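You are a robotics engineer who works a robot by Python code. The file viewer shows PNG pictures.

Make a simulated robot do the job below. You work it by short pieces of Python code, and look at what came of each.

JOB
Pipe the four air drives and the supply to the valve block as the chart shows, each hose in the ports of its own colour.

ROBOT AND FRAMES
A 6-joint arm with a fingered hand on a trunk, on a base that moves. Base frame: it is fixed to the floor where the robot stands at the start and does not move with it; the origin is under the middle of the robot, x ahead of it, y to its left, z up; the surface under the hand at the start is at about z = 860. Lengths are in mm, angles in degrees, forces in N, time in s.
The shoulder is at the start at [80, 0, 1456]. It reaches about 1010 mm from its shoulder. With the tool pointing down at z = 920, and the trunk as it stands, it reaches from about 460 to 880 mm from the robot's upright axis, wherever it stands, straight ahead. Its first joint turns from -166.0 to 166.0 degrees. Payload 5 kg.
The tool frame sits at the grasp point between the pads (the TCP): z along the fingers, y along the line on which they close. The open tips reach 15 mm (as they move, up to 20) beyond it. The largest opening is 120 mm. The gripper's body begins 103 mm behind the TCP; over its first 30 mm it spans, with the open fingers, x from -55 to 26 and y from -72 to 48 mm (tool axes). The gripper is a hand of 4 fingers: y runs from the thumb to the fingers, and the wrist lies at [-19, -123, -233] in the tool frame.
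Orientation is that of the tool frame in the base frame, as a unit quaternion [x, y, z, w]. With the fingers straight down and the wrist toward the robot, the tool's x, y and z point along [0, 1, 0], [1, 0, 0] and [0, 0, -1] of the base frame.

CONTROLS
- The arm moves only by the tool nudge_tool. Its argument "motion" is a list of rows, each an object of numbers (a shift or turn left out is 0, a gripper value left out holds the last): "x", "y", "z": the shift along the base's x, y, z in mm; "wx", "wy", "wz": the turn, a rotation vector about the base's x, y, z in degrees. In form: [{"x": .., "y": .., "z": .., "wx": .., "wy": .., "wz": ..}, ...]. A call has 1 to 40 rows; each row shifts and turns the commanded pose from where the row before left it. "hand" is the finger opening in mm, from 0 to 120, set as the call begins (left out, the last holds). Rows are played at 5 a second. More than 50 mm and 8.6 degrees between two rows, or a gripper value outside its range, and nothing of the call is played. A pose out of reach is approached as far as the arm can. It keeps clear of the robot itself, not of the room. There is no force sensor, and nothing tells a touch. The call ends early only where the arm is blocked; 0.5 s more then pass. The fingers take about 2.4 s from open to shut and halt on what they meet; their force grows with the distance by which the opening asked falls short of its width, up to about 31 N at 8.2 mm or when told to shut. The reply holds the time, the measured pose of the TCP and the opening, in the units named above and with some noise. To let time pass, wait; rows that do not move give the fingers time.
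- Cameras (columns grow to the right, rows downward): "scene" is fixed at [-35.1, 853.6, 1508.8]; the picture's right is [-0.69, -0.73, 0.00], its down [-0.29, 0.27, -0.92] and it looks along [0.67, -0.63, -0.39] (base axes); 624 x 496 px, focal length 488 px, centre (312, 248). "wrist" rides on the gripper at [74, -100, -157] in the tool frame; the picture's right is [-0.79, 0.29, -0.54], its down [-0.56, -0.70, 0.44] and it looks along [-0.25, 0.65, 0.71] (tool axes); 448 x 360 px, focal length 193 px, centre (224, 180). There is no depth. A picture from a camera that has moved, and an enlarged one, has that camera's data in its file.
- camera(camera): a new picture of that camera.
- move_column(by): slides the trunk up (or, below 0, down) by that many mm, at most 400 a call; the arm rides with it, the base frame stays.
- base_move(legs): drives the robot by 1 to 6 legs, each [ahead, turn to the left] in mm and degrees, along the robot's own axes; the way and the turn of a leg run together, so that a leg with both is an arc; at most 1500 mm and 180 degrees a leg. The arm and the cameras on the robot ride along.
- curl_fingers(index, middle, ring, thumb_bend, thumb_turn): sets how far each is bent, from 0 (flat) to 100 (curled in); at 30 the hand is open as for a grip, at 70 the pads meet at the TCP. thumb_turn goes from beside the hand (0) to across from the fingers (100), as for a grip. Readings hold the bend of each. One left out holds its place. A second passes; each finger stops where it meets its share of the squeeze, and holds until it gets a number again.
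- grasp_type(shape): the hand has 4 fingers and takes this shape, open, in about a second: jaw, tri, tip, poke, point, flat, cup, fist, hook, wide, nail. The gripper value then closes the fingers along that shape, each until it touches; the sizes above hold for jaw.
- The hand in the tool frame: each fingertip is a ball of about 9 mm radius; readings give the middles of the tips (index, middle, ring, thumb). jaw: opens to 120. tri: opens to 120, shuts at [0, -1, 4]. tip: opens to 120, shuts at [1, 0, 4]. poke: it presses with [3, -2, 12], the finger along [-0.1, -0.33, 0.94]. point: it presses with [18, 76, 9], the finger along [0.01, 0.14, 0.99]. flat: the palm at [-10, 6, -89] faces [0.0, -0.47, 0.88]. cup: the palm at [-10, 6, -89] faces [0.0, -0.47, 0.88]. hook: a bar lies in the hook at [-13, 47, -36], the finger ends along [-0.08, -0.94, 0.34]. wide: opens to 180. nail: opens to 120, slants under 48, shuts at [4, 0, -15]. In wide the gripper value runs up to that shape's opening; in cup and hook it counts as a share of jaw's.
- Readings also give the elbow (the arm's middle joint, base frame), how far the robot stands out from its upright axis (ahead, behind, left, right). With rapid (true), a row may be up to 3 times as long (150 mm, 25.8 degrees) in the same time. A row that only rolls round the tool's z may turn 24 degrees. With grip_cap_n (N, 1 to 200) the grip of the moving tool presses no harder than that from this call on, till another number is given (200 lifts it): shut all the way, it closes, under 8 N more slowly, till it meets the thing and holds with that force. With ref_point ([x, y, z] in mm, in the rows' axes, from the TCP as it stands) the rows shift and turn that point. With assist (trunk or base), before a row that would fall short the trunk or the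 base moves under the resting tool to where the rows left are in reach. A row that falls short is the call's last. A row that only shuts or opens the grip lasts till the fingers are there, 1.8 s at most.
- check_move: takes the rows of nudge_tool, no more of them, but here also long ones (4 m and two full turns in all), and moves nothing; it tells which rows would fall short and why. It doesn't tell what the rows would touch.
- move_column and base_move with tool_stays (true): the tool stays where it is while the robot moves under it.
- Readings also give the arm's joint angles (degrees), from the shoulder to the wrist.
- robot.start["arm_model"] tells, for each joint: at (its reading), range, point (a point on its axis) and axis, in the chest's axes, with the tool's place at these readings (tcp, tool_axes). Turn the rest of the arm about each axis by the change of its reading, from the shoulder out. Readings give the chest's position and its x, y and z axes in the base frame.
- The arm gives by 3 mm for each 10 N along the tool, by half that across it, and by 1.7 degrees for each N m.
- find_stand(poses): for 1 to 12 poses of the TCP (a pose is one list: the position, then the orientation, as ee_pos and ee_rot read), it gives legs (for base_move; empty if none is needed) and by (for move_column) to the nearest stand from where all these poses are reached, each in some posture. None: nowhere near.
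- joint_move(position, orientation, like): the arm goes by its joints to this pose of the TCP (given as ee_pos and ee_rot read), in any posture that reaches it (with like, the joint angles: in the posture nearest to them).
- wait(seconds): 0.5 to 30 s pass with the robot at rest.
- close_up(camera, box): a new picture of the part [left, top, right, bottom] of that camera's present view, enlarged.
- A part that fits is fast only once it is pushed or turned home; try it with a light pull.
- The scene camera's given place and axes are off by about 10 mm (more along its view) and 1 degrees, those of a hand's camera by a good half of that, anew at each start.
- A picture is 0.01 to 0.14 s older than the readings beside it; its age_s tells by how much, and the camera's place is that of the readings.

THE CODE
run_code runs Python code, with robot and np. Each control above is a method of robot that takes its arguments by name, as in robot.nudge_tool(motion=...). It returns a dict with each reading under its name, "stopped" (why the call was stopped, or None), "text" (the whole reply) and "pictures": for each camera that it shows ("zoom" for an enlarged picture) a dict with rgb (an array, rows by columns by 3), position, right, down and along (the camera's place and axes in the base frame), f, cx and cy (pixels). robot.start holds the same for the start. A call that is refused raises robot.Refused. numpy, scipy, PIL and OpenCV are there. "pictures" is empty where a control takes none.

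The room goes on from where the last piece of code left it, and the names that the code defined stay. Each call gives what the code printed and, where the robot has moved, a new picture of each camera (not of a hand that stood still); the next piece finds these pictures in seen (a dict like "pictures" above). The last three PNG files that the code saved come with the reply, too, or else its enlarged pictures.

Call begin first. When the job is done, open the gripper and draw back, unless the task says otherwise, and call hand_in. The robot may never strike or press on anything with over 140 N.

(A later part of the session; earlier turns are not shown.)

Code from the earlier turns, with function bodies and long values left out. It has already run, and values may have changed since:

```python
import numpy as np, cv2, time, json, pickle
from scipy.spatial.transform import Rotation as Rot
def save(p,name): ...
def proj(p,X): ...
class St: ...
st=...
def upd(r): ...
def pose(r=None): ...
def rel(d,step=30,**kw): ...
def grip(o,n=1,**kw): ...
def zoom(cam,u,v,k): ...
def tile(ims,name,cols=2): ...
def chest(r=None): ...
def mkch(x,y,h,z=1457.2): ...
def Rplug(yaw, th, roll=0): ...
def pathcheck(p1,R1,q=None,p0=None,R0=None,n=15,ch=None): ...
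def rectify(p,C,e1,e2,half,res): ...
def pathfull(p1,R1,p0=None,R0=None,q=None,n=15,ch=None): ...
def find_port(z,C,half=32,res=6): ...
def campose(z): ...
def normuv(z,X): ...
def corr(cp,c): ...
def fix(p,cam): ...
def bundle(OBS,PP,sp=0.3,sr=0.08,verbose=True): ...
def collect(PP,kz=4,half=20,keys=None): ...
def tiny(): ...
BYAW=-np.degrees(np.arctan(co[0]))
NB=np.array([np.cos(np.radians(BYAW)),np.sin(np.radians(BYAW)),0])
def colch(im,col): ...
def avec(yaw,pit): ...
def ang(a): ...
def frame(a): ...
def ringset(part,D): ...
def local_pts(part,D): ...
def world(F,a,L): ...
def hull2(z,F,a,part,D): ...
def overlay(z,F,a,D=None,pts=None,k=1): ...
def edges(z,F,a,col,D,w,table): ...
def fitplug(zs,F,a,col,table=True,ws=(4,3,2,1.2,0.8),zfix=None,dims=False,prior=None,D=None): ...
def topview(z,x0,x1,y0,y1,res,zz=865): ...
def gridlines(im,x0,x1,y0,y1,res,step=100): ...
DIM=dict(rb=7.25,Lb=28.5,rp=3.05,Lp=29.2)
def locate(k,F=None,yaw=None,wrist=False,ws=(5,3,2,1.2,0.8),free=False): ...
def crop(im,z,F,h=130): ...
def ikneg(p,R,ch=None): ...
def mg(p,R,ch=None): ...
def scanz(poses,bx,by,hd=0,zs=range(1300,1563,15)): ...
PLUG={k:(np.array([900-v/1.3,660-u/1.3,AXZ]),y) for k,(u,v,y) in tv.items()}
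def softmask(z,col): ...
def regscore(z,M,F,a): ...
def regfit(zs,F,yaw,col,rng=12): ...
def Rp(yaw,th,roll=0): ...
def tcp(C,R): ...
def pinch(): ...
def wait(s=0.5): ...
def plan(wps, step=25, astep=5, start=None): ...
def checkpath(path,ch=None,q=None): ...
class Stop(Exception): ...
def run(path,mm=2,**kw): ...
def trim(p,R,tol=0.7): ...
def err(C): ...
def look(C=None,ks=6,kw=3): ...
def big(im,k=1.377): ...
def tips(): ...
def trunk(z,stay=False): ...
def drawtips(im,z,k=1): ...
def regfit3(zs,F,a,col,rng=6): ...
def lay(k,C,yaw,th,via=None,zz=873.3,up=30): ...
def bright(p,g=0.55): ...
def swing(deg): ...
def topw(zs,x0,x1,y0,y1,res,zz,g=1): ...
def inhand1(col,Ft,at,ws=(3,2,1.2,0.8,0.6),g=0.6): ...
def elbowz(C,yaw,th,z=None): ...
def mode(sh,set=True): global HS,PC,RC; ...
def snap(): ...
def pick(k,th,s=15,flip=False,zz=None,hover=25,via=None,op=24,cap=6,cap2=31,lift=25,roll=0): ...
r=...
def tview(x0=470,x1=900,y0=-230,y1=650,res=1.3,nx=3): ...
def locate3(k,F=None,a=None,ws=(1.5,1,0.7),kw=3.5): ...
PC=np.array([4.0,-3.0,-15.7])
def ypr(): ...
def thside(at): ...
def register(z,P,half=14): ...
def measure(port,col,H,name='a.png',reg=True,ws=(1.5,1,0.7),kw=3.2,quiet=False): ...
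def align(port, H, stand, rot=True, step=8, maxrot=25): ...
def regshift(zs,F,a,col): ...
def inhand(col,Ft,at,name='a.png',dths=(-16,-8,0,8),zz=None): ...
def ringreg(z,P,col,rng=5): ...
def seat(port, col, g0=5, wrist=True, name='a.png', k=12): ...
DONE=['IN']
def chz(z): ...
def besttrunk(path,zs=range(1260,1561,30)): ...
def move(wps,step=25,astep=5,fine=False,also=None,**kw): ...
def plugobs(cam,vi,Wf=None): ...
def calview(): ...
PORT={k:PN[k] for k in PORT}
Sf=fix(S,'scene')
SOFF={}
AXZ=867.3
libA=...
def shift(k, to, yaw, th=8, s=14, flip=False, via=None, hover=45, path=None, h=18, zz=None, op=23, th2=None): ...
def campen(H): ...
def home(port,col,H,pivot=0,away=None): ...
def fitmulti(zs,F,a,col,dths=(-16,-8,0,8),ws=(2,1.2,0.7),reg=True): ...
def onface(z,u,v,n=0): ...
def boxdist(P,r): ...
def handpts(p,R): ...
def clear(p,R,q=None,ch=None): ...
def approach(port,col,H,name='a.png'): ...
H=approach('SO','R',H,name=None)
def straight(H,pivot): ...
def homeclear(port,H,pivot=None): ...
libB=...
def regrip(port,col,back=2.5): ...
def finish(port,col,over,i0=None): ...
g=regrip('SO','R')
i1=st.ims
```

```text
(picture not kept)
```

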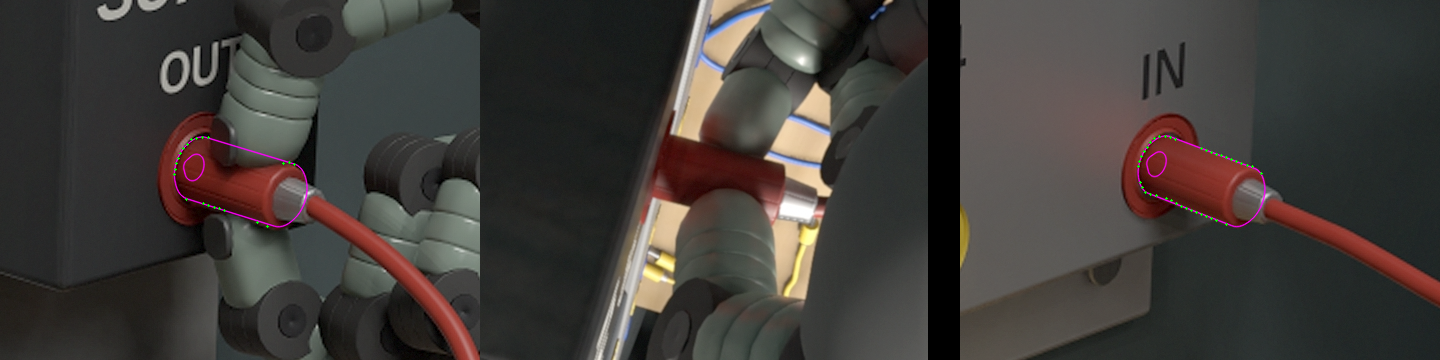

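```python
tiny()
libB=libB.replace("if g<-0.4 or over>10: break","if g<-0.55 or over>14: break").replace("d=min(g+0.9+max(4-over,1.5),12)","d=min(g+0.9+max(7.5-over,2),12)").replace("for i in range(5):\n        over=cum","for i in range(6):\n        over=cum").replace("    if g>-0.4:\n        rel(-NB*over","    if g>-0.55:\n        rel(-NB*over")
i=libB.index("    rel(-NB*(over+2.5),step=2);wait();g=seat(port,col,1,name=None,wrist=False)");j=libB.index("\ndef fitmulti")
libB=libB[:i]+"    finish(port,col,over-1,i0)\n"+libB[j:]
libB=libB.replace("    g0=DIM['Lp']-H['T'][0];","    st.H=H;g0=DIM['Lp']-H['T'][0];")
exec(libB);open('libB.py','w').write(libB)
finish('SO','R',7.5)
move([([720,-260,1200],10,25,70),([600,-330,1100],60,30,0)])
r=upd(robot.base_move(legs=[[-130,0]]));print(r['robot x, y, heading'],r['ee_pos'],r['stopped'])
r=upd(robot.base_move(legs=[[0,87-r['robot x, y, heading'][2]]],tool_stays=True));print(r['robot x, y, heading'],r['chest axes'][0],r['chest position'],r['ee_pos'],r['stopped'],r['stands out'],r['joint angles'])
```

```text
SO gap -1.1 (region -1.0) lat 0.0 -0.0 dir [-0.1  0.8] [21] pinch n -18.8 op 4.2
SO gap -1.0 (region -1.0) lat 0.0 0.0 dir [-0.5  0.6] [36] pinch n -52.7 op 30.9
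DONE ['IN', 'SO']
Traceback (most recent call last):
  File "code80", line 9, in <module>
    move([([720,-260,1200],10,25,70),([600,-330,1100],60,30,0)])
    ~~~~^^^^^^^^^^^^^^^^^^^^^^^^^^^^^^^^^^^^^^^^^^^^^^^^^^^^^^^^
Stop: path not ok {'m': -9.7, 'j': 5.5, 'cz': 240, 'cx': 49, 'q': array([   5.3,   20.5,  123.4,    5.2, -124.7,  114.3])}
at 610 s; pictures: scene, wrist, t.png, a.png
```

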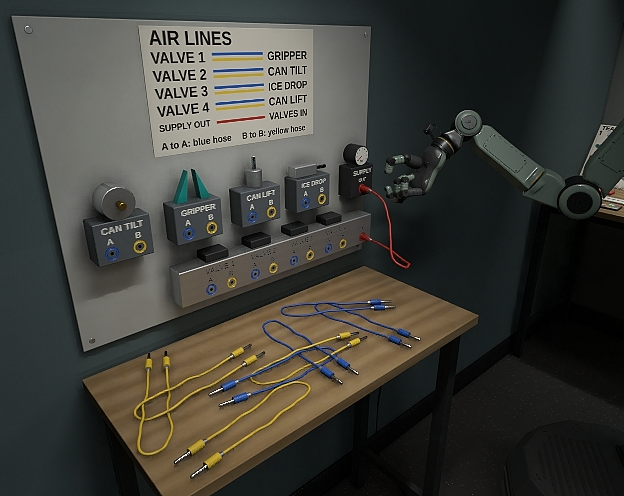

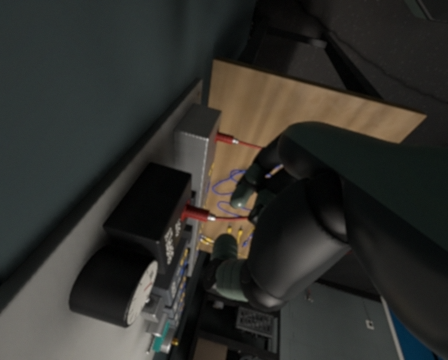

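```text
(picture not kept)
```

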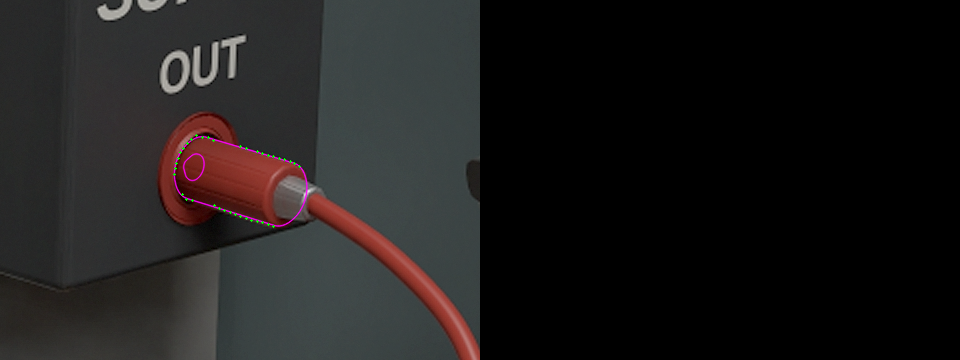

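```python
tiny()
r=upd(robot.base_move(legs=[[-130,0]]));print(r['robot x, y, heading'],r['ee_pos'],r['stopped'])
move([([640,-300,1150],20,45,50),([600,-420,1130],60,50,0)])
r=upd(robot.base_move(legs=[[0,87-r['robot x, y, heading'][2]]],tool_stays=True));print(r['robot x, y, heading'],r['chest axes'][0],r['chest position'],r['ee_pos'],r['stopped'],r['stands out'],r['joint angles'])
```

```text
[54.7, -673.5, 32.5] [670.7, -240.7, 1158.8] None
[58.5, -671.0, 87.7] [0.0393, 0.9992, 0.0] [55.5, -675.0, 1502.0] [604.8, -408.2, 1115.5] None [319.0, 296.0, 338.0, 592.0] [72.6, 1.4, 0.0, 122.4, -1.9, -64.8, 65.3]
at 627 s; pictures: scene, wrist, t.png
```

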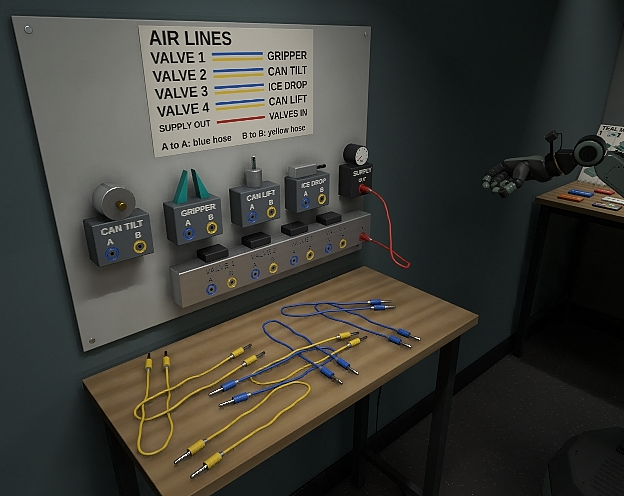

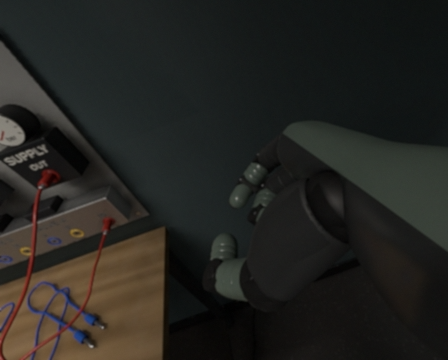

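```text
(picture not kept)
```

```python
tiny()
r=upd(robot.base_move(legs=[[700,0]]));print(r['robot x, y, heading'],r['ee_pos'],r['stopped']);wait()
move([([560,250,1050],110,30),([520,280,1000],165,15)])
Wf=fix(robot.camera(camera='wrist')['pictures']['wrist'],'wrist')
im,m=topview(Wf,-700,700,0,1400,0.5,0);save(gridlines(bright(im,0.5),-700,700,0,1400,0.5,200),'a.png')
```

```text
[79.1, 9.8, 88.8] [623.8, 285.9, 1116.8] None
at 637 s; pictures: scene, wrist, t.png, a.png
```

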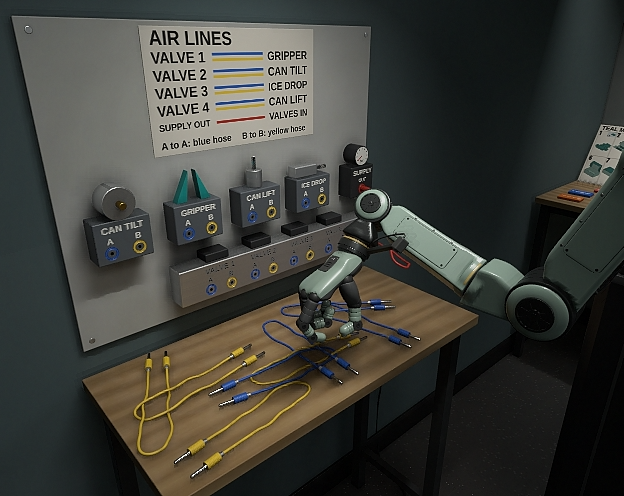

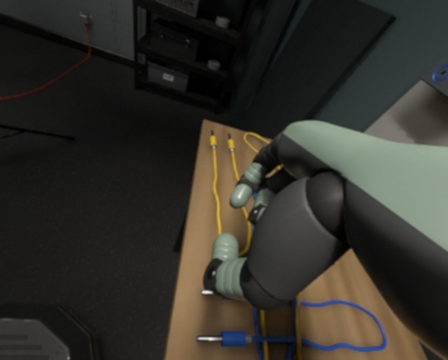

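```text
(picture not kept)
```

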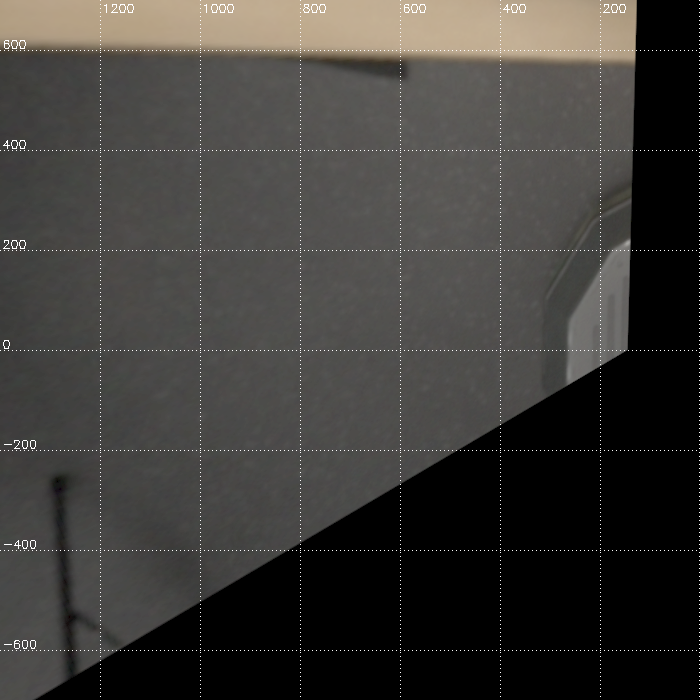

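```python
tiny()
libC=r'''
def drive(y):
    c,Rc=chest();d=(y-c[1])/Rc[1,0]
    if abs(d)>15:
        r=upd(robot.base_move(legs=[[float(d),0]],tool_stays=True));wait();print('base',r['chest position'],r['robot x, y, heading'][2],r['stopped'])
def tv(x0=470,x1=900,y0=-230,y1=650,res=1.3,marks=(),name='b.png',wrist=False):
    nx=max(1,int(round((y1-y0)/260)));zs=[Sf];ys=np.linspace(y0,y1,2*nx+1)[1::2]
    for yy in ys: zs.append(fix(zoom('scene',*proj(Sf,[(x0+x1)/2,yy,865]),2.4),'scene'))
    if wrist: zs=[fix(robot.camera(camera='wrist')['pictures']['wrist'],'wrist')]
    im=topw(zs,x0,x1,y0,y1,res,864,0.8)
    for m in marks:
        F,y=PLUG[m] if isinstance(m,str) else m;a=avec(y,0);l=np.array([-a[1],a[0],0]);C=np.array([F[0],F[1],0.])-(17*a if isinstance(m,str) else 0)
        for (s0,s1,l0,l1) in [(-12,10,-47,56),(-65,-25,-45,5)]:
            Q=[C+a*s+l*t for s,t in [(s0,l0),(s1,l0),(s1,l1),(s0,l1)]]
            cv2.polylines(im,[np.array([[(y1-q[1])*res,(x1-q[0])*res] for q in Q]).round().astype(np.int32)],True,(0,255,0),1)
    if name: save(im,name)
    return im
def park(C=(600,-20,1080),yaw=70):
    p=pinch();e=ypr();move([([p[0],p[1],max(p[2],990)],e[0],e[1],e[2]),(C,yaw,35,0)],step=35,astep=7)
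'''
exec(libC);open('libC.py','w').write(libC)
move([([560,280,1000],110,25)])
drive(150)
locate('B1a',rng=4)
shift('B1a',[646,503],91,via=[([650,400,950],88,10)])
move([([630,430,960],90,28)]);mode('nail')
F,a,ims=locate('B1a',wrist=True);tile(ims,'a.png')
park((600,100,1060));tv(y0=60,y1=650,marks=['B1a'])
```

```text
base [81.8, 149.2, 1500.6] 88.4 None
B1a [676.8 435.5 867.3] [87.6  0.2] {'n': [94], 'N': [94], 'med': [0.08], 'reg': 0.77}
pick err [-0.1 -0.1  2.3] open 9.1 idx [2.9, 11.7, 4.8] thumb [0.0, -14.3, 3.1]
open 9.1 idx [2.9, 11.7, 4.8] thumb [0.0, -14.3, 3.1]
open 8.1 idx [2.9, 11.7, 4.8] thumb [0.9, -14.6, 4.4]
B1a [653.2 516.8 865.8] [84.9 -1.5] {'n': [60, 97], 'N': [60, 97], 'med': [0.06, 0.08], 'reg': 0.78}
at 676 s; pictures: scene, wrist, t.png, a.png, b.png
```

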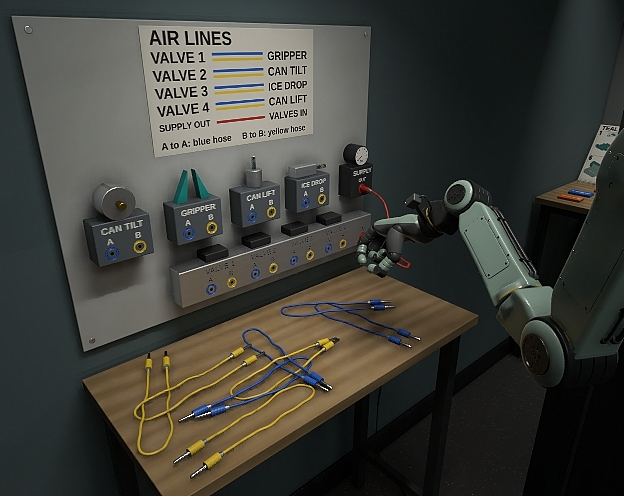

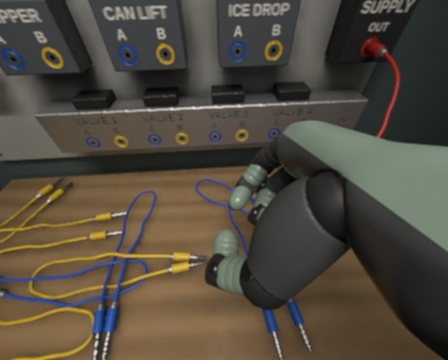

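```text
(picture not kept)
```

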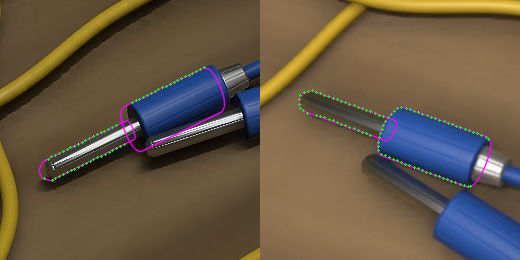

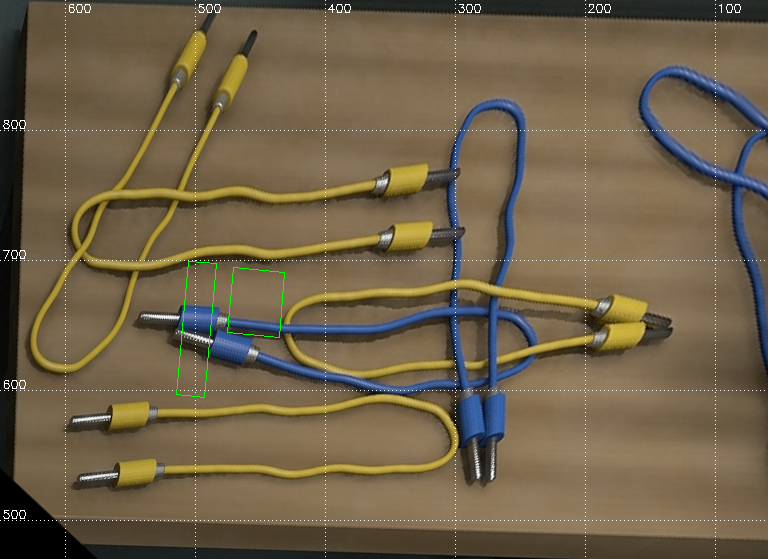

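```python
tiny()
libC+=r'''
def fork(C,yaw,d,z=875.,op=19,th=8,via=None,dyaw=0):
    # straddle a plug with the tip shape and slide it by d on the table
    mode('tip');C=np.array([C[0],C[1],z]);grip(op,2)
    move((via or [])+[(C+[0,0,40],yaw,th,3)]);move([(C+[0,0,14],yaw,th,3)],step=9)
    e=C-pinch();rel([e[0],e[1],0]);rel([0,0,e[2]],step=3);wait();print('fork err',pinch()-C)
    p=pinch();move([(np.array([p[0]+d[0],p[1]+d[1],z]),yaw+dyaw,th,3)],step=4,astep=3);grip(op+4,1);rel([0,0,35],step=8);wait()
'''
exec(libC);open('libC.py','w').write(libC)
PLUG['B1b']=(np.array([636,485,AXZ]),77);F,a,ims=locate('B1b',rng=4)
fork(F-16*a,77,[-19,2],z=876,via=[([630,400,960],80,12)])
park((600,200,1040));locate('B1a',rng=4);locate('B1b',F=F+[-20,2,0]);tv(y0=200,y1=650,x1=800,res=1.5)
```

```text
B1b [635.  489.3 867.3] [70.4 -0.1] {'n': [72], 'N': [76], 'med': [0.15], 'reg': 0.85}
fork err [0.5 1.5 0.6]
B1a [637.4 515.  867.3] [78.4  0.1] {'n': [103], 'N': [103], 'med': [0.07], 'reg': 0.81}
B1b [607.8 495.6 867.3] [89.4 -0.2] {'n': [101], 'N': [102], 'med': [0.08], 'reg': 0.78}
at 697 s; pictures: scene, wrist, t.png, b.png
```

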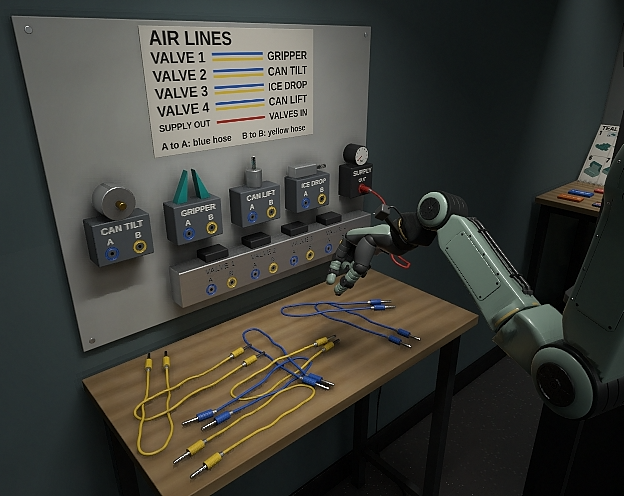

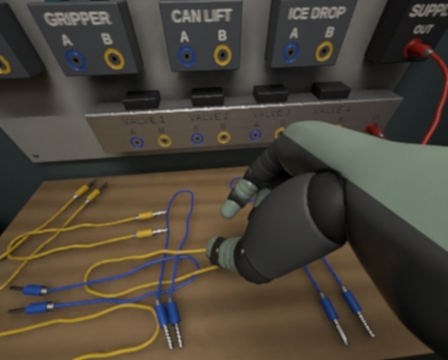

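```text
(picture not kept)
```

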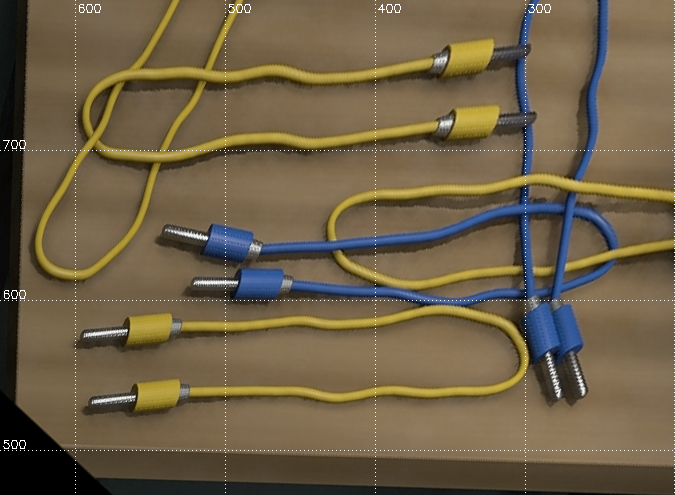

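```python
tiny()
Ft,at=pick('B1a',30,s=14,zz=868.5,via=[([620,430,950],78,30)],op=20,cap=8,cap2=None,lift=20,roll=5)
Ft,at=inhand('B',Ft,at,dths=(-8,0,8),name=None)
grip(0,3,grip_cap_n=15);wait(1);tips()
Ft,at=inhand('B',Ft,at,dths=(0,))
```

```text
pick err [0.2 1.2 4.3] open 6.7 idx [2.2, 12.8, 4.9] thumb [-0.3, -13.5, 2.8]
open 5.8 idx [3.7, 13.6, 5.8] thumb [-0.1, -14.8, 4.4]
F [637.2 514.7 882.1] dir [86.4  0.9] th/side [ 29.6 -12.4] grip s -14.8 off [-2.3  3.7  5.7] [50, 79] [55, 81]
open 7.5 idx [1.6, 12.9, 5.8] thumb [-0.2, -14.4, 3.9]
F [637.4 514.3 882.7] dir [85.1  0.8] th/side [ 29.6 -11.1] grip s -14.3 off [-2.1  3.6  5.1] [54, 75] [57, 81]
at 710 s; pictures: scene, wrist, t.png, a.png
```

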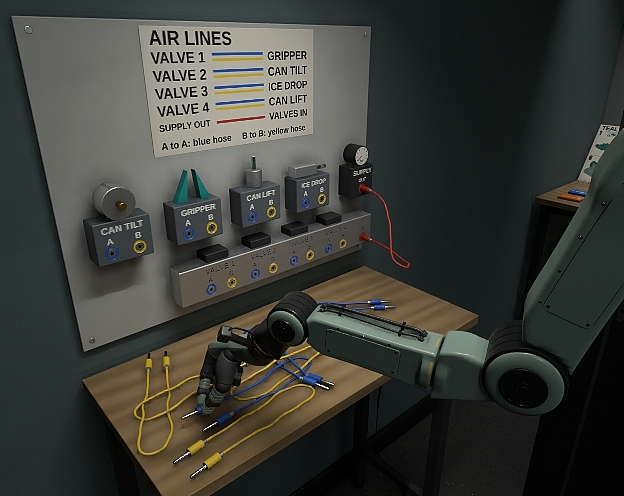

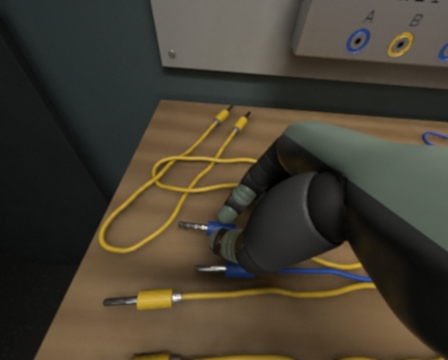

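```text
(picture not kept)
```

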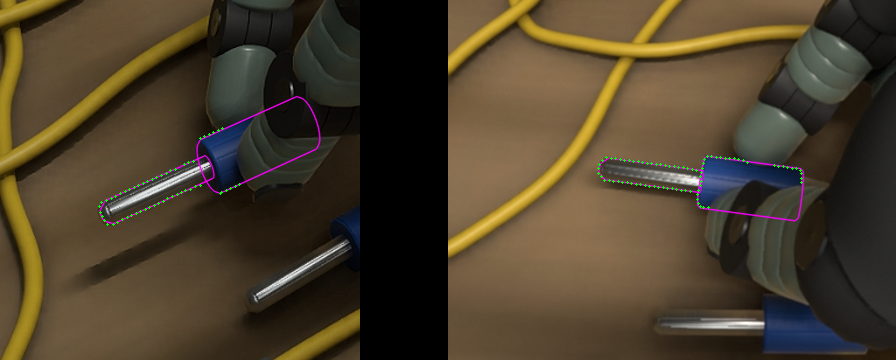

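```python
tiny()
libC+=r'''
def carry(port,col,Ft,at,wps,roll=92,step=9,stand=30,meas=True):
    th=thside(at)[0];s=-(PC-Ft)@at;Cpre=PORT[port]-NB*(s+29+stand)
    wps=[(w[0],w[1],th,w[2]) for w in wps]+[(Cpre,BYAW,th,roll)]
    move(wps,step=step,astep=3);tips()
    if st.r['opening']<2: raise Stop('plug lost')
    H=dict(F=Ft,a=at,d=np.zeros(3))
    return measure(port,col,H) if meas else H
'''
exec(libC);open('libC.py','w').write(libC)
H=carry('V1A','B',Ft,at,[([660,475,905],72,15),([705,415,945],42,50),([745,362,980],12,80)])
```

```text
open 7.6 idx [1.6, 12.9, 5.8] thumb [1.1, -14.0, 3.6]
V1A tip(n,l,z) [-28.5   6.4   2.3] dir [-0.7  4.7] th/side [28.8 -9.1] s -15.2 off [-2.7  2.   5.6] d [ 0.5 -0.1  0.3] hole True True [45, 62] [47, 70]
at 720 s; pictures: scene, wrist, t.png, a.png
```

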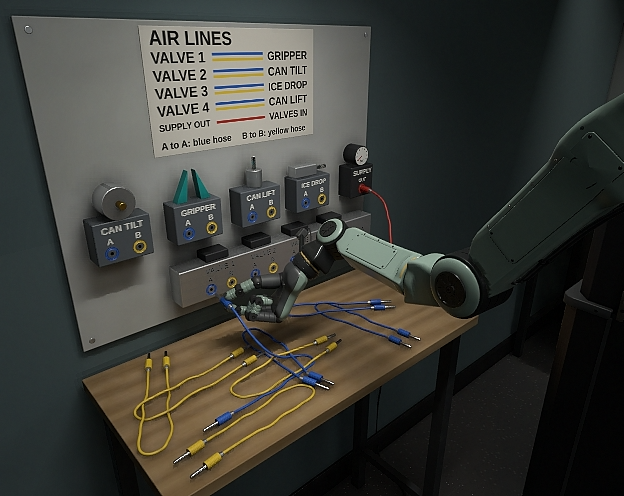

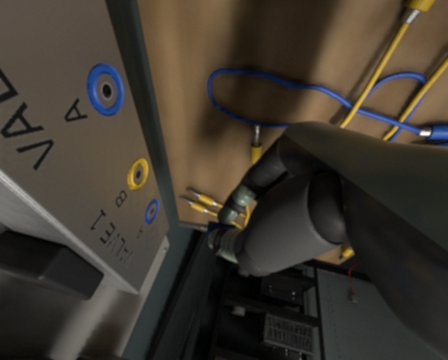

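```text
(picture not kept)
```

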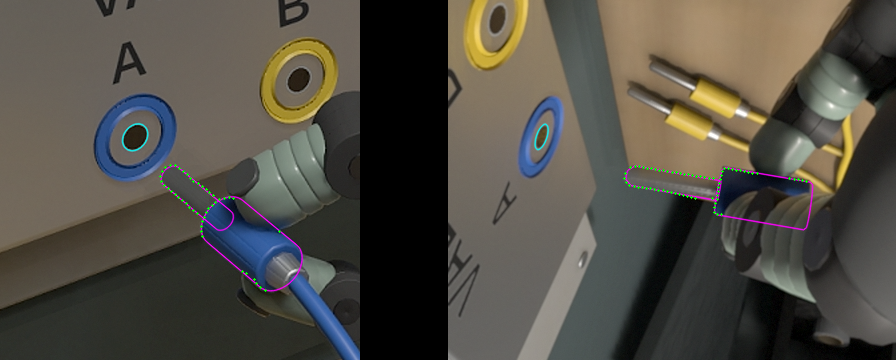

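```python
tiny()
libC+=r'''
def start(port,col,H,deep=10.):
    if np.hypot(*H['T'][1:])>1.5 or min(H['info']['n'])<25: raise Stop('not lined up')
    st.H=H;g0=DIM['Lp']-H['T'][0];cum=g0-19;rel(NB*cum,step=2);wait();g=seat(port,col,19,name=None);st.i0=st.ims[0]
    if g>23: tile(st.ims,'a.png');rel(-NB*cum,step=3);wait();raise Stop('pin did not enter')
    for i in range(3):
        over=cum-(g0-g)
        if g<deep+1.3 or over>5.5: break
        d=min(g-deep+max(2.5-over,0),g-deep+5.5-over);d=max(d,1.5);rel(NB*d,step=2);cum+=d;wait();g=seat(port,col,max(g-d+2,1),name=None,wrist=False)
    st.over=cum-(g0-g);st.g=g;print('over %.1f'%st.over)
    if g>14.5: raise Stop('shallow')
def repinch(port,col,H,s=19.5,pivot=0):
    rel(-NB*st.over);grip(23,3);wait();g=seat(port,col,st.g,name=None,wrist=False)
    if g>st.g+3: seat(port,col,g);raise Stop('slid out')
    p,R=pose();s0=-(PC-H['F'])@H['a'];off=H['F']-s0*H['a']-PC;off[1]=0
    dn=R.apply([0,0,1]);dn-=NB*(dn@NB);dn/=np.linalg.norm(dn)
    sink=np.clip(np.linalg.norm(off)-0.5,0,6.5)
    C=p+R.apply(PC)+dn*sink;C+=NB*((PORT[port]-C)@NB-g-s);R2=R*Rot.from_rotvec(straight(H,pivot))
    n=max(3,int(np.degrees((R2*R.inv()).magnitude())/3));C0=p+R.apply(PC);path=[]
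    for t in np.linspace(0,1,n+1)[1:]:
        Rs=Rot.from_rotvec((R2*R.inv()).as_rotvec()*t)*R;path.append((C0+(C-C0)*t-Rs.apply(PC),Rs))
    run(path);wait();grip(0,3,grip_cap_n=8);grip(0,2,grip_cap_n=31);wait();tips()
    st.g=seat(port,col,g,name=None)
def push(port,col):
    g=g0=st.g;cum=0
    P,r=handpts(pose()[0]+NB*(g+1),pose()[1]);d=boxdist(P,r);print('clearance at home: camera %.0f fingers %.0f'%(d[-4:].min(),d[:-4].min()))
    if d[-4:].min()<3: raise Stop('camera too near')
    for i in range(7):
        over=cum-(g0-g)
        if g<-0.55 or over>14: break
        d=min(g+0.9+max(7.5-over,2),12);rel(NB*d,step=2);cum+=d;wait();g=seat(port,col,max(g-d+5,1),name=None,wrist=False)
    over=cum-(g0-g);print('over %.1f'%over);tips()
    if g>-0.55:
        rel(-NB*(over-1),step=2);wait();st.g=seat(port,col,max(g,1));raise Stop('not home')
    finish(port,col,over-1.5,st.i0)
'''
exec(libC);open('libC.py','w').write(libC)
H=approach('V1A','B',H,name=None)
start('V1A','B',H);repinch('V1A','B',H,pivot=2);tile(st.ims,'b.png')
push('V1A','B')
```

```text
V1A tip(n,l,z) [-15.2  18.2   1.6] dir [13.4 -7.2] th/side [42.2 -1.2] s -18.0 off [-8.4 -4.7  9.1] d [ 0.3 -0.1  0.1] hole True True [14, 20] [15, 20]
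V1A tip(n,l,z) [ -9.6  -1.4 -14.9] dir [-4.6  3.2] th/side [37.5 -4.5] s -10.3 off [-8.  12.3 12.1] d [-0.3  0.3  0.2] hole True True [4, 6] [5, 8]
V1A tip(n,l,z) [3.  4.1 8.9] dir [-5.9 11.9] th/side [ 36.4 -13.4] s -11.8 off [-10.2   8.5  17.3] d [-0.7 -0.2 -1. ] hole True True [16, 9] [19, 13]
V1A tip(n,l,z) [-14.5   5.   -4.5] dir [3.4 4.1] th/side [45.6 -5.2] s -3.7 off [-13.1   9.5  14. ] d [ 0.6 -0.3  0.2] hole True True [6, 6] [7, 6]
V1A tip(n,l,z) [-14.5   6.   -6.5] dir [23.4 -4.4] th/side [65.4  4.1] s 0.2 off [-15.6  11.4   6.3] d [-0.1  0.1  0.3] hole True True [7, 6] [9, 6]
camera beyond face at home: -27 clearance (camera, fingers) as is, pivot 0/6/12 [(29.8, -18.3), (20.5, -19.7), (37.7, -19.7), (54.5, -19.7)]
Traceback (most recent call last):
  File "code87", line 41, in <module>
    start('V1A','B',H);repinch('V1A','B',H,pivot=2);tile(st.ims,'b.png')
    ~~~~~^^^^^^^^^^^^^
Stop: not lined up
at 729 s; pictures: scene, wrist, t.png
```

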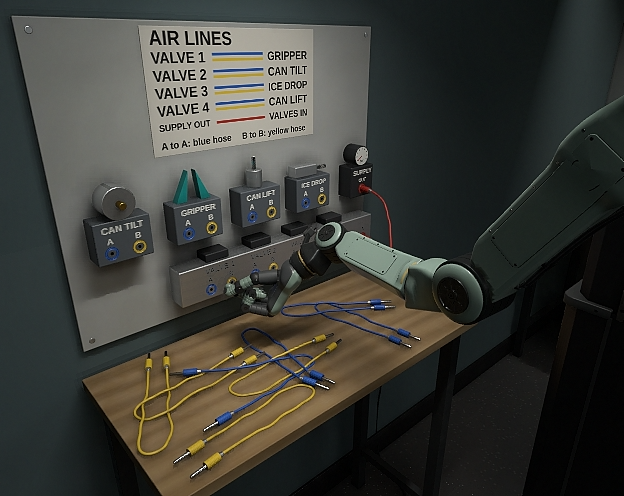

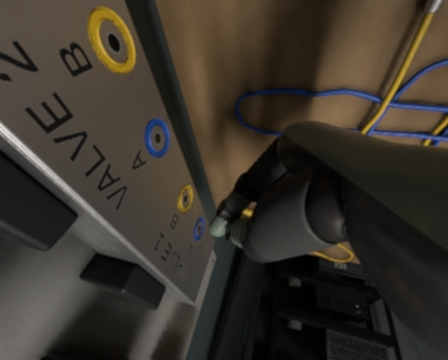

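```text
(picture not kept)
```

```python
tiny()
libA=libA.replace("    P=PORT[port];p,R=pose();F=p+H['d']","    if st.r['opening']<2: raise Stop('plug lost')\n    P=PORT[port];p,R=pose();F=p+H['d']")
libA=libA.replace("    if name: tile(ims,name)\n    return H\ndef align","    if name: tile(ims,name)\n    if min(info['n'])<25 or sum(info['n'])<75: tile(ims,'a.png');raise Stop('poor fit')\n    return H\ndef align")
open('libA.py','w').write(libA);exec(libA[libA.index('def measure('):libA.index('def align(')])
rel([-50,0,40]);move([([700,250,1060],20,35,40),([620,200,1040],70,35,0)],step=30)
tv(y0=100,y1=650,res=1.5)
```

```text
at 737 s; pictures: scene, wrist, t.png, b.png
```

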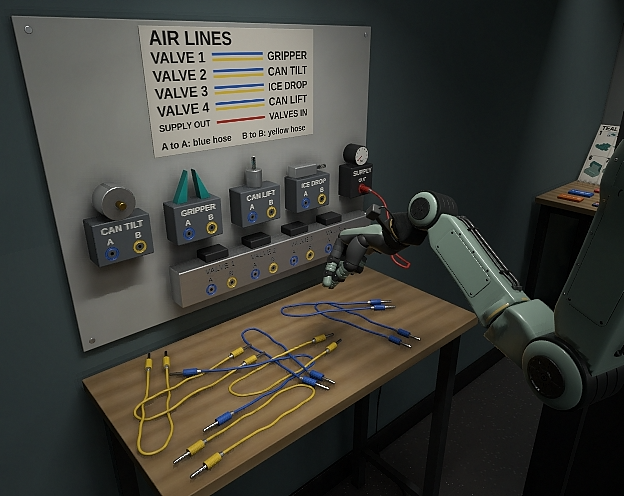

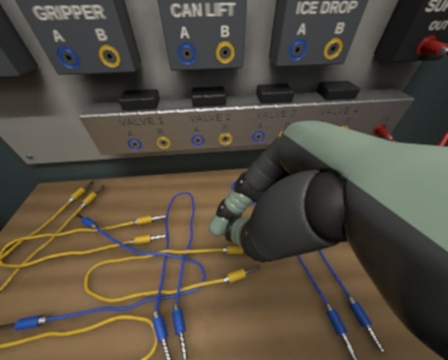

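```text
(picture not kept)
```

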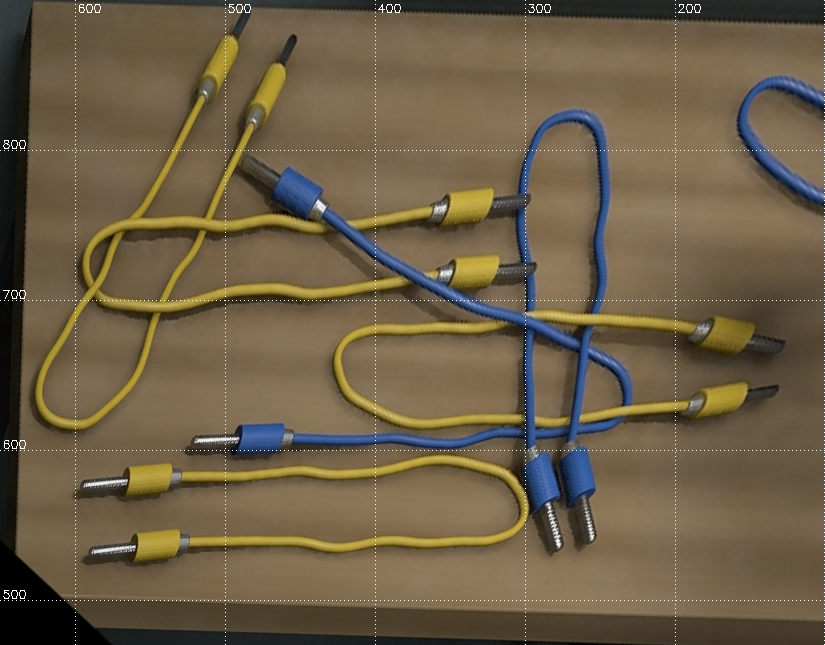

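```python
tiny()
PLUG['B1a']=(np.array([777,459,869]),52);F,a,ims=locate('B1a',rng=8)
fork(F-14*a,ang(a)[0],[40,-36],z=877.5,op=20,th=25,via=[([720,380,960],55,25)],dyaw=-12)
move([([770,350,935],40,30)]);mode('nail')
park((620,200,1040));locate('B1a',F=F+[40,-36,0],yaw=35);tv(y0=220,y1=600,x0=600,res=1.5,marks=['B1a'])
```

```text
B1a [774.3 466.7 867.3] [58.5 -0.1] {'n': [77], 'N': [90], 'med': [0.13], 'reg': 0.8}
fork err [0.5 0.4 0.6]
B1a [830.8 436.8 867.3] [-25.9   0. ] {'n': [0], 'N': [0], 'med': [None], 'reg': -0.74}
Traceback (most recent call last):
  File "code89", line 6, in <module>
    park((620,200,1040));locate('B1a',F=F+[40,-36,0],yaw=35);tv(y0=220,y1=600,x0=600,res=1.5,marks=['B1a'])
                                                             ~~^^^^^^^^^^^^^^^^^^^^^^^^^^^^^^^^^^^^^^^^^^^^
  File "code35", line 13, in topw
    return gridlines(bright(out,g),x0,x1,y0,y1,res)
  File "code14", line 15, in gridlines
    j=int((x1-x)*res);im[j,::4]=255;cv2.putText(im,str(x),(2,j-2),0,0.4,(255,255,255),1)
                      ~~^^^^^^^
IndexError: index 450 is out of bounds for axis 0 with size 450
at 760 s; pictures: scene, wrist, t.png
```

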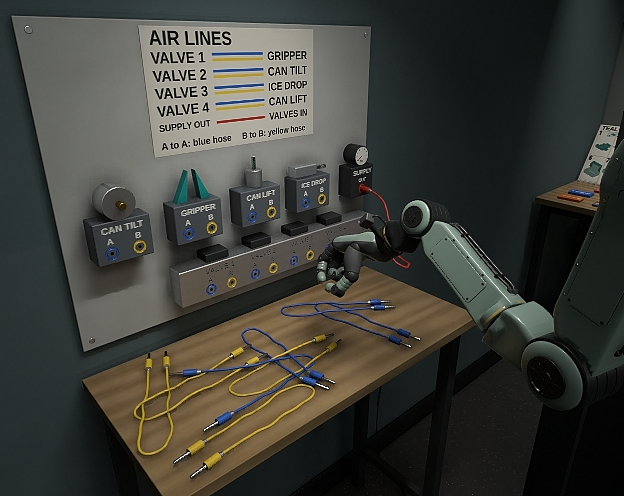

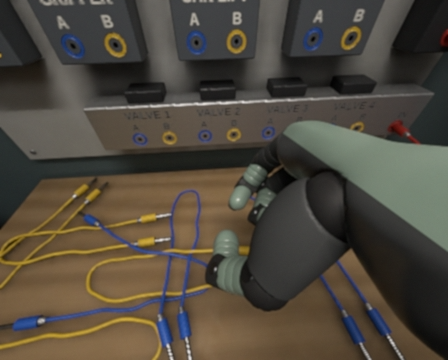

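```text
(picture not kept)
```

```python
tiny()
def gridlines(im,x0,x1,y0,y1,res,step=100):
    for x in range(int(np.ceil(x0/step))*step,int(x1),step):
        j=min(int((x1-x)*res),im.shape[0]-1);im[j,::4]=255;cv2.putText(im,str(x),(2,j-2),0,0.4,(255,255,255),1)
    for y in range(int(np.ceil(y0/step))*step,int(y1),step):
        i=min(int((y1-y)*res),im.shape[1]-1);im[::4,i]=255;cv2.putText(im,str(y),(i+2,12),0,0.4,(255,255,255),1)
    return im
libC+=r'''
def shift(k,to,yaw,th=8,s=14,flip=False,via=None,hover=45,path=None,h=18,zz=None,op=22,th2=None,roll=3,step=8):
    # gentle tip pinch, carry low, set down; yaw is the pin's heading at the end
    mode('tip')
    Ft,at=pick(k,th,s=s,flip=flip,via=via,hover=hover,op=op,cap=8,cap2=None,lift=h,zz=zz,roll=roll)
    if st.r['opening']<2.5: grip(22,1);rel([0,0,20]);raise Stop('pinch lost')
    z=pinch()[2];o=-180 if flip else 0;th2=th if th2 is None else th2
    wps=[([q[0],q[1],z+(q[3] if len(q)>3 else 0)],q[2]+o,th,roll) for q in (path or [])]+[([to[0],to[1],z],yaw+o,th2,3)]
    move(wps,step=step,astep=4);tips()
    if st.r['opening']<2.5: raise Stop('pinch lost on the way')
    rel([0,0,872.3-pinch()[2]],step=4);wait()
    grip(23,3);rel([0,0,25],step=8);wait()
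    PLUG[k]=(np.array([to[0],to[1],AXZ])+s*avec(yaw,0),yaw)
def find(k,near=None,rad=60):
    # coarse search for a barrel of this colour near the last known place, any heading; heading from the pin side
    F0,y0=PLUG[k];C0=np.array(F0,float)-14*avec(y0,0) if near is None else np.array([near[0],near[1],AXZ])
    z=fix(zoom('scene',*proj(Sf,C0),4),'scene');M=softmask(z,k[0]);best=[]
    for i in np.arange(-rad,rad+1,6):
        for j in np.arange(-rad,rad+1,6):
            C=C0+[i,j,0];C[2]=AXZ;u,v=proj(z,C).astype(int)
            if not(0<u<624 and 0<v<496) or M[v,u]<0.3: continue
            for y in y0+np.arange(-75,76,25): a=avec(y,0);best.append((regscore(z,M,C+14.25*a,a)-0.001*np.hypot(i,j),C,y))
    if not best: raise Stop('no barrel near')
    sc,C,y=max(best,key=lambda b:b[0]);return locate(k,F=C+14.25*avec(y,0),yaw=y,rng=4)
'''
exec(libC);open('libC.py','w').write(libC)
PLUG['B1a']=(np.array([774,466,AXZ]),58);F,a,ims=find('B1a')
shift('B1a',[815,412],30,th=20,s=11,via=[([720,390,960],58,20)],h=26,zz=871,op=20,roll=8,th2=25)
move([([770,370,940],40,30)]);mode('nail')
park((620,200,1040));find('B1a');tv(y0=220,y1=600,x0=600,res=1.5,marks=['B1a'])
```

```text
B1a [773.4 467.1 867.3] [57.3 -0.2] {'n': [69], 'N': [73], 'med': [0.14], 'reg': 0.79}
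pick err [-0.5 -0.1  2.9] open 4.6 idx [2.7, 13.2, 4.9] thumb [-1.0, -13.8, 3.2]
open 5.4 idx [2.1, 13.9, 5.2] thumb [0.4, -13.2, 4.8]
open 5.4 idx [2.1, 13.9, 5.2] thumb [0.4, -13.2, 4.8]
B1a [828.2 415.5 867.3] [28.5 -0.3] {'n': [88], 'N': [88], 'med': [0.08], 'reg': 0.76}
at 792 s; pictures: scene, wrist, t.png, b.png
```

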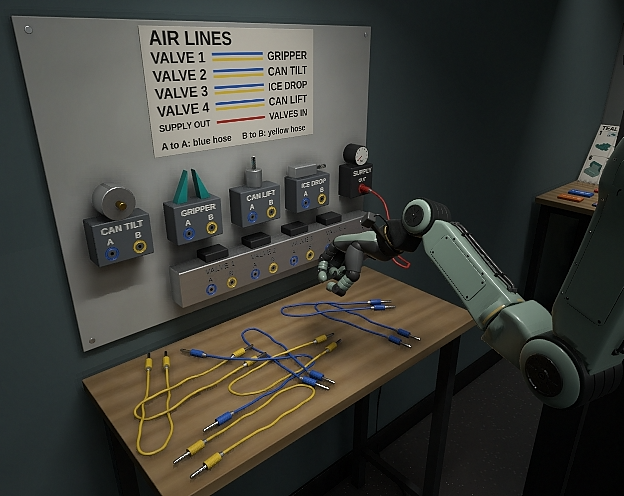

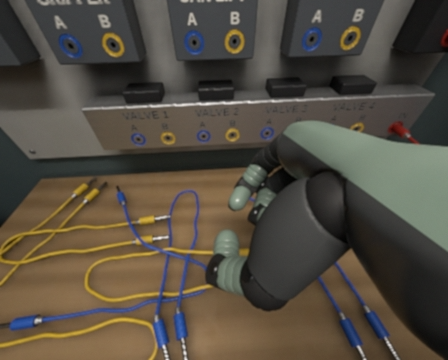

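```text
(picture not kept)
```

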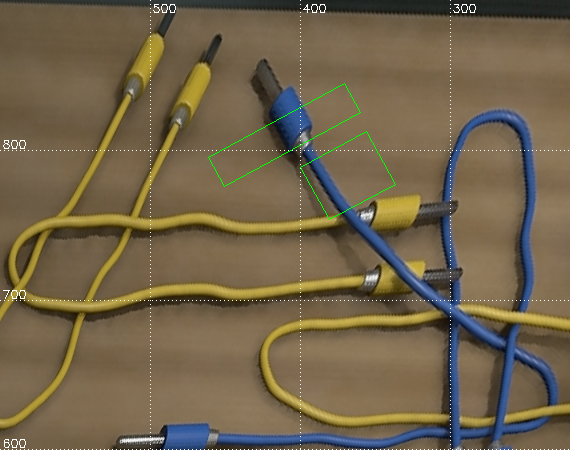

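```python
tiny()
Ft,at=pick('B1a',30,s=17,via=[([770,380,950],30,30)],lift=25)
Ft,at=inhand('B',Ft,at,dths=(-8,0,8),name=None)
H=carry('V1A','B',Ft,at,[([785,385,920],22,20),([765,355,965],8,65)])
```

```text
trunk 1470 margin 34.4
pick err [-0.9  0.9  2.3] open 9.3 idx [5.0, 11.1, -14.7] thumb [3.5, -16.2, -16.1]
open 5.7 idx [5.7, 11.5, -14.4] thumb [2.8, -15.7, -15.4]
F [826.  414.9 890. ] dir [31.5  5.2] th/side [24.7 -6.5] grip s -16.4 off [-1.7  2.9  4.5] [37, 79] [38, 86]
open 6.1 idx [5.7, 11.4, -14.6] thumb [3.2, -16.5, -17.1]
V1A tip(n,l,z) [-27.1   1.1   1.4] dir [1.  2.5] th/side [25.4 -5.3] s -18.6 off [-1.   0.1  2.1] d [-0.5 -0.4 -1. ] hole True True [48, 74] [48, 74]
at 814 s; pictures: scene, wrist, t.png, a.png
```

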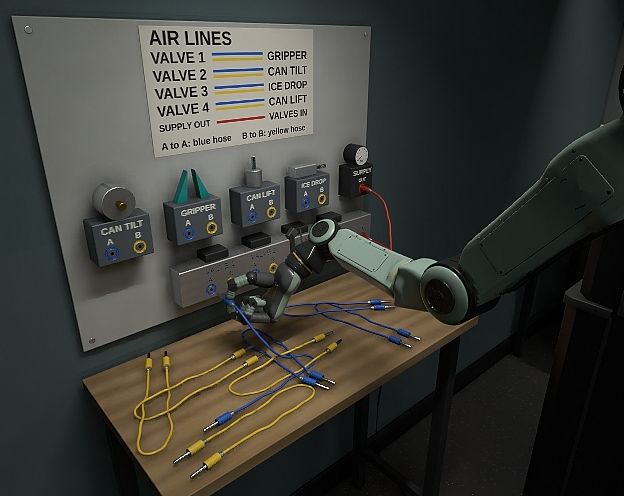

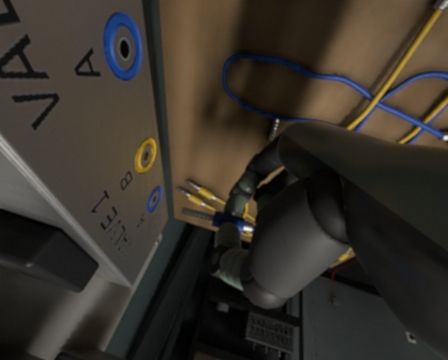

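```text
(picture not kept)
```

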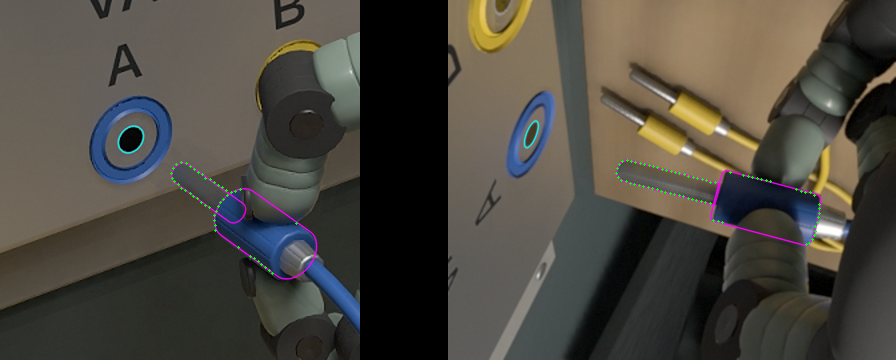

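```python
tiny()
libC+=r'''
def push(port,col,over0=0):
    g=g0=st.g;cum=over0
    P,r=handpts(pose()[0]+NB*(g+1),pose()[1]);d=boxdist(P,r);print('clearance at home: camera %.0f fingers %.0f'%(d[-4:].min(),d[:-4].min()))
    if d[-4:].min()<2: rel(-NB*over0);raise Stop('camera too near')
    for i in range(7):
        over=cum-(g0-g)
        if g<-0.55 or over>14: break
        d=min(g+0.9+max(7.5-over,2),12);rel(NB*d,step=2);cum+=d;wait();g=seat(port,col,max(g-d+5,1),name=None,wrist=False)
    over=cum-(g0-g);print('over %.1f'%over)
    if g>-0.55:
        rel(-NB*(over-1),step=2);wait();st.g=seat(port,col,max(g,1));raise Stop('not home')
    finish(port,col,over-1.5,None)
def insert(port,col,H):
    H=approach(port,col,H,name=None);c=homeclear(port,H)
    start(port,col,H)
    if c[0]>=6 and c[1]>=1.5: push(port,col,st.over)
    else:
        pv=next((v for v in range(0,25,2) if homeclear(port,H,v)[0]>=8),24);print('repinch, pivot',pv)
        repinch(port,col,H,pivot=pv);push(port,col)
'''
exec(libC);open('libC.py','w').write(libC)
insert('V1A','B',H)
```

```text
V1A tip(n,l,z) [-16.1   1.    0.4] dir [-0.9  0.9] th/side [24.5 -5.9] s -17.2 off [-1.3  1.5  3.2] d [-0.5  0.5  0.4] hole True True [47, 71] [48, 78]
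V1A tip(n,l,z) [-4.4  0.8  1.8] dir [0.1 1.2] th/side [25.  -7.1] s -16.2 off [-2.2 -0.1  4.6] d [-0.5 -0.  -0.4] hole True True [45, 73] [54, 73]
V1A tip(n,l,z) [-0.5  0.   0.3] dir [0.1 1. ] th/side [25. -7.] s -17.3 off [-1.9  0.2  4.1] d [-0.5 -0.4 -1.1] hole True True [51, 68] [55, 71]
camera beyond face at home: 16 clearance (camera, fingers) as is, pivot 0/6/12 [(1.4, 3.6), (4.0, 6.1), (14.7, 6.3), (29.0, 6.4)]
V1A gap 19.4 (region 20.5) lat 0.1 -0.2 dir [2.1 3.1] [43] pinch n -35.8 op 3.7
V1A gap 11.0 (region 13.0) lat 0.2 -0.2 dir [0.9 2.6] [36] pinch n -25.7 op 3.8
over 3.5
repinch, pivot 4
V1A gap 11.2 (region 13.5) lat 0.3 -0.3 dir [0.4 1.3] [47] pinch n -25.9 op 23.4
open 6.9 idx [4.2, 10.1, -14.8] thumb [3.8, -16.0, -16.9]
V1A gap 11.1 (region 13.5) lat 0.2 -0.2 dir [0.1 1.4] [33] pinch n -31.5 op 6.9
clearance at home: camera 11 fingers 9
V1A gap 11.1 (region 13.5) lat 0.3 -0.2 dir [-0.6  1.7] [29] pinch n -28.3 op 7.7
V1A gap -0.1 (region 3.0) lat 0.1 -0.1 dir [-0.3  0.6] [18] pinch n -13.5 op 8.4
V1A gap -0.2 (region 3.0) lat -0.0 -0.0 dir [-0.6  0.7] [18] pinch n -13.0 op 8.5
over 15.5
V1A gap -0.4 (region 2.0) lat -0.0 0.0 dir [-0.1  0.5] [16] pinch n -17.1 op 6.6
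Traceback (most recent call last):
  File "code92", line 25, in <module>
    insert('V1A','B',H)
    ~~~~~~^^^^^^^^^^^^^
Stop: not home
at 838 s; pictures: scene, wrist, t.png, a.png
```

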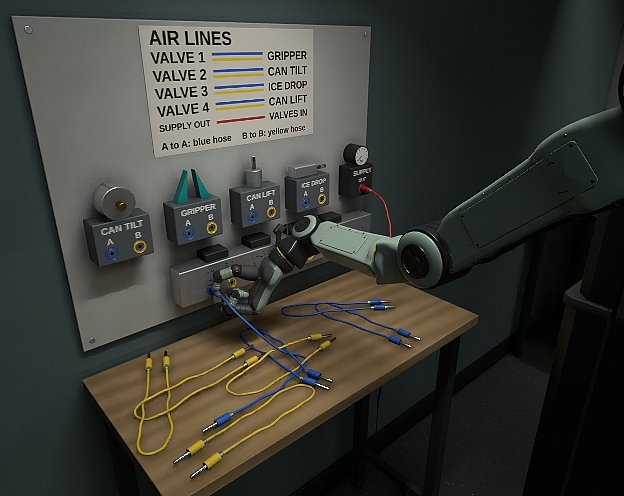

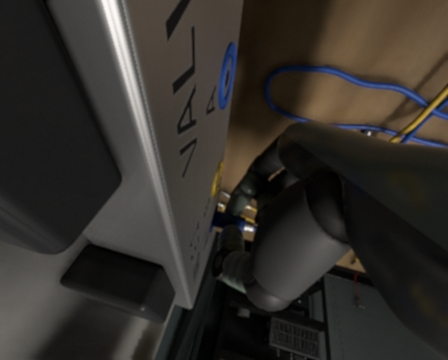

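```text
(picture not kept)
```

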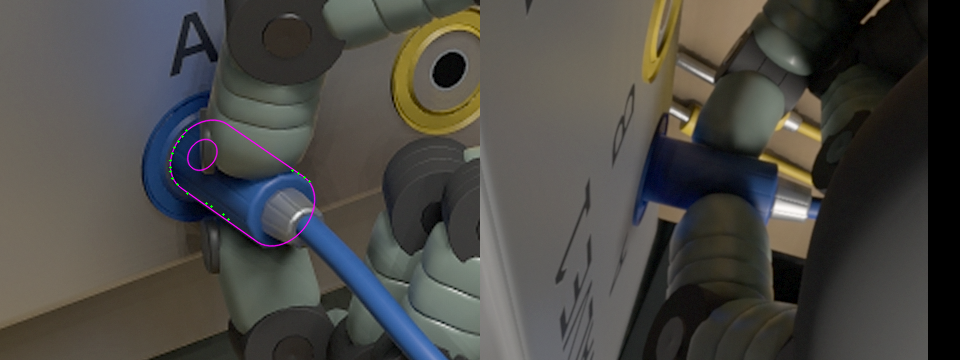

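```python
tiny()
rel(-NB*1.5);wait();seat('V1A','B',1,name=None,wrist=False);rel(NB*2.5);grip(30,3)
R=pose()[1];up=R.apply([0,0,-1]);up-=NB*(up@NB);up/=np.linalg.norm(up)
rel(-NB*5+up*25,step=5);rel(-NB*8+up*12,step=10);wait();g=seat('V1A','B',1)
```

```text
V1A gap -0.5 (region 0.0) lat -0.1 0.1 dir [-0.   0.3] [15] pinch n -17.9 op 6.6
V1A gap -0.6 (region -1.0) lat 0.1 -0.1 dir [-0.3  0.6] [37] pinch n -31.4 op 29.7
at 844 s; pictures: scene, wrist, t.png, a.png
```

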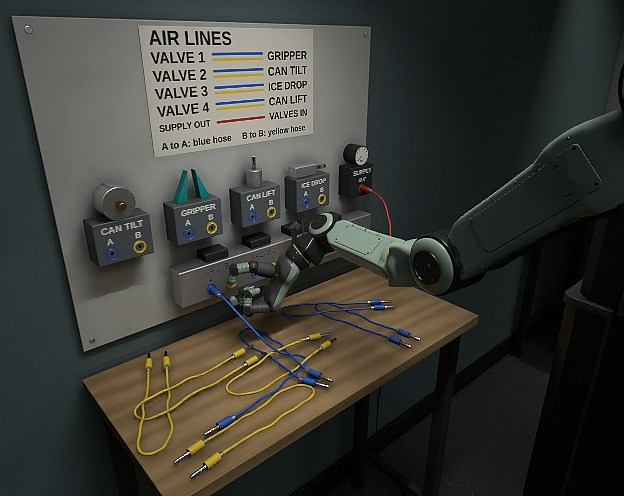

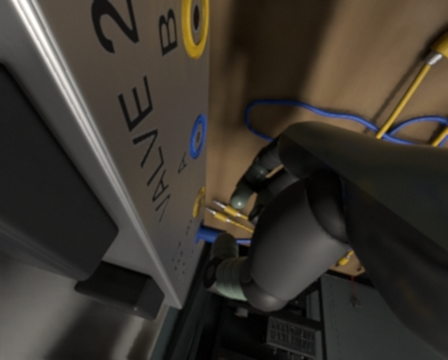

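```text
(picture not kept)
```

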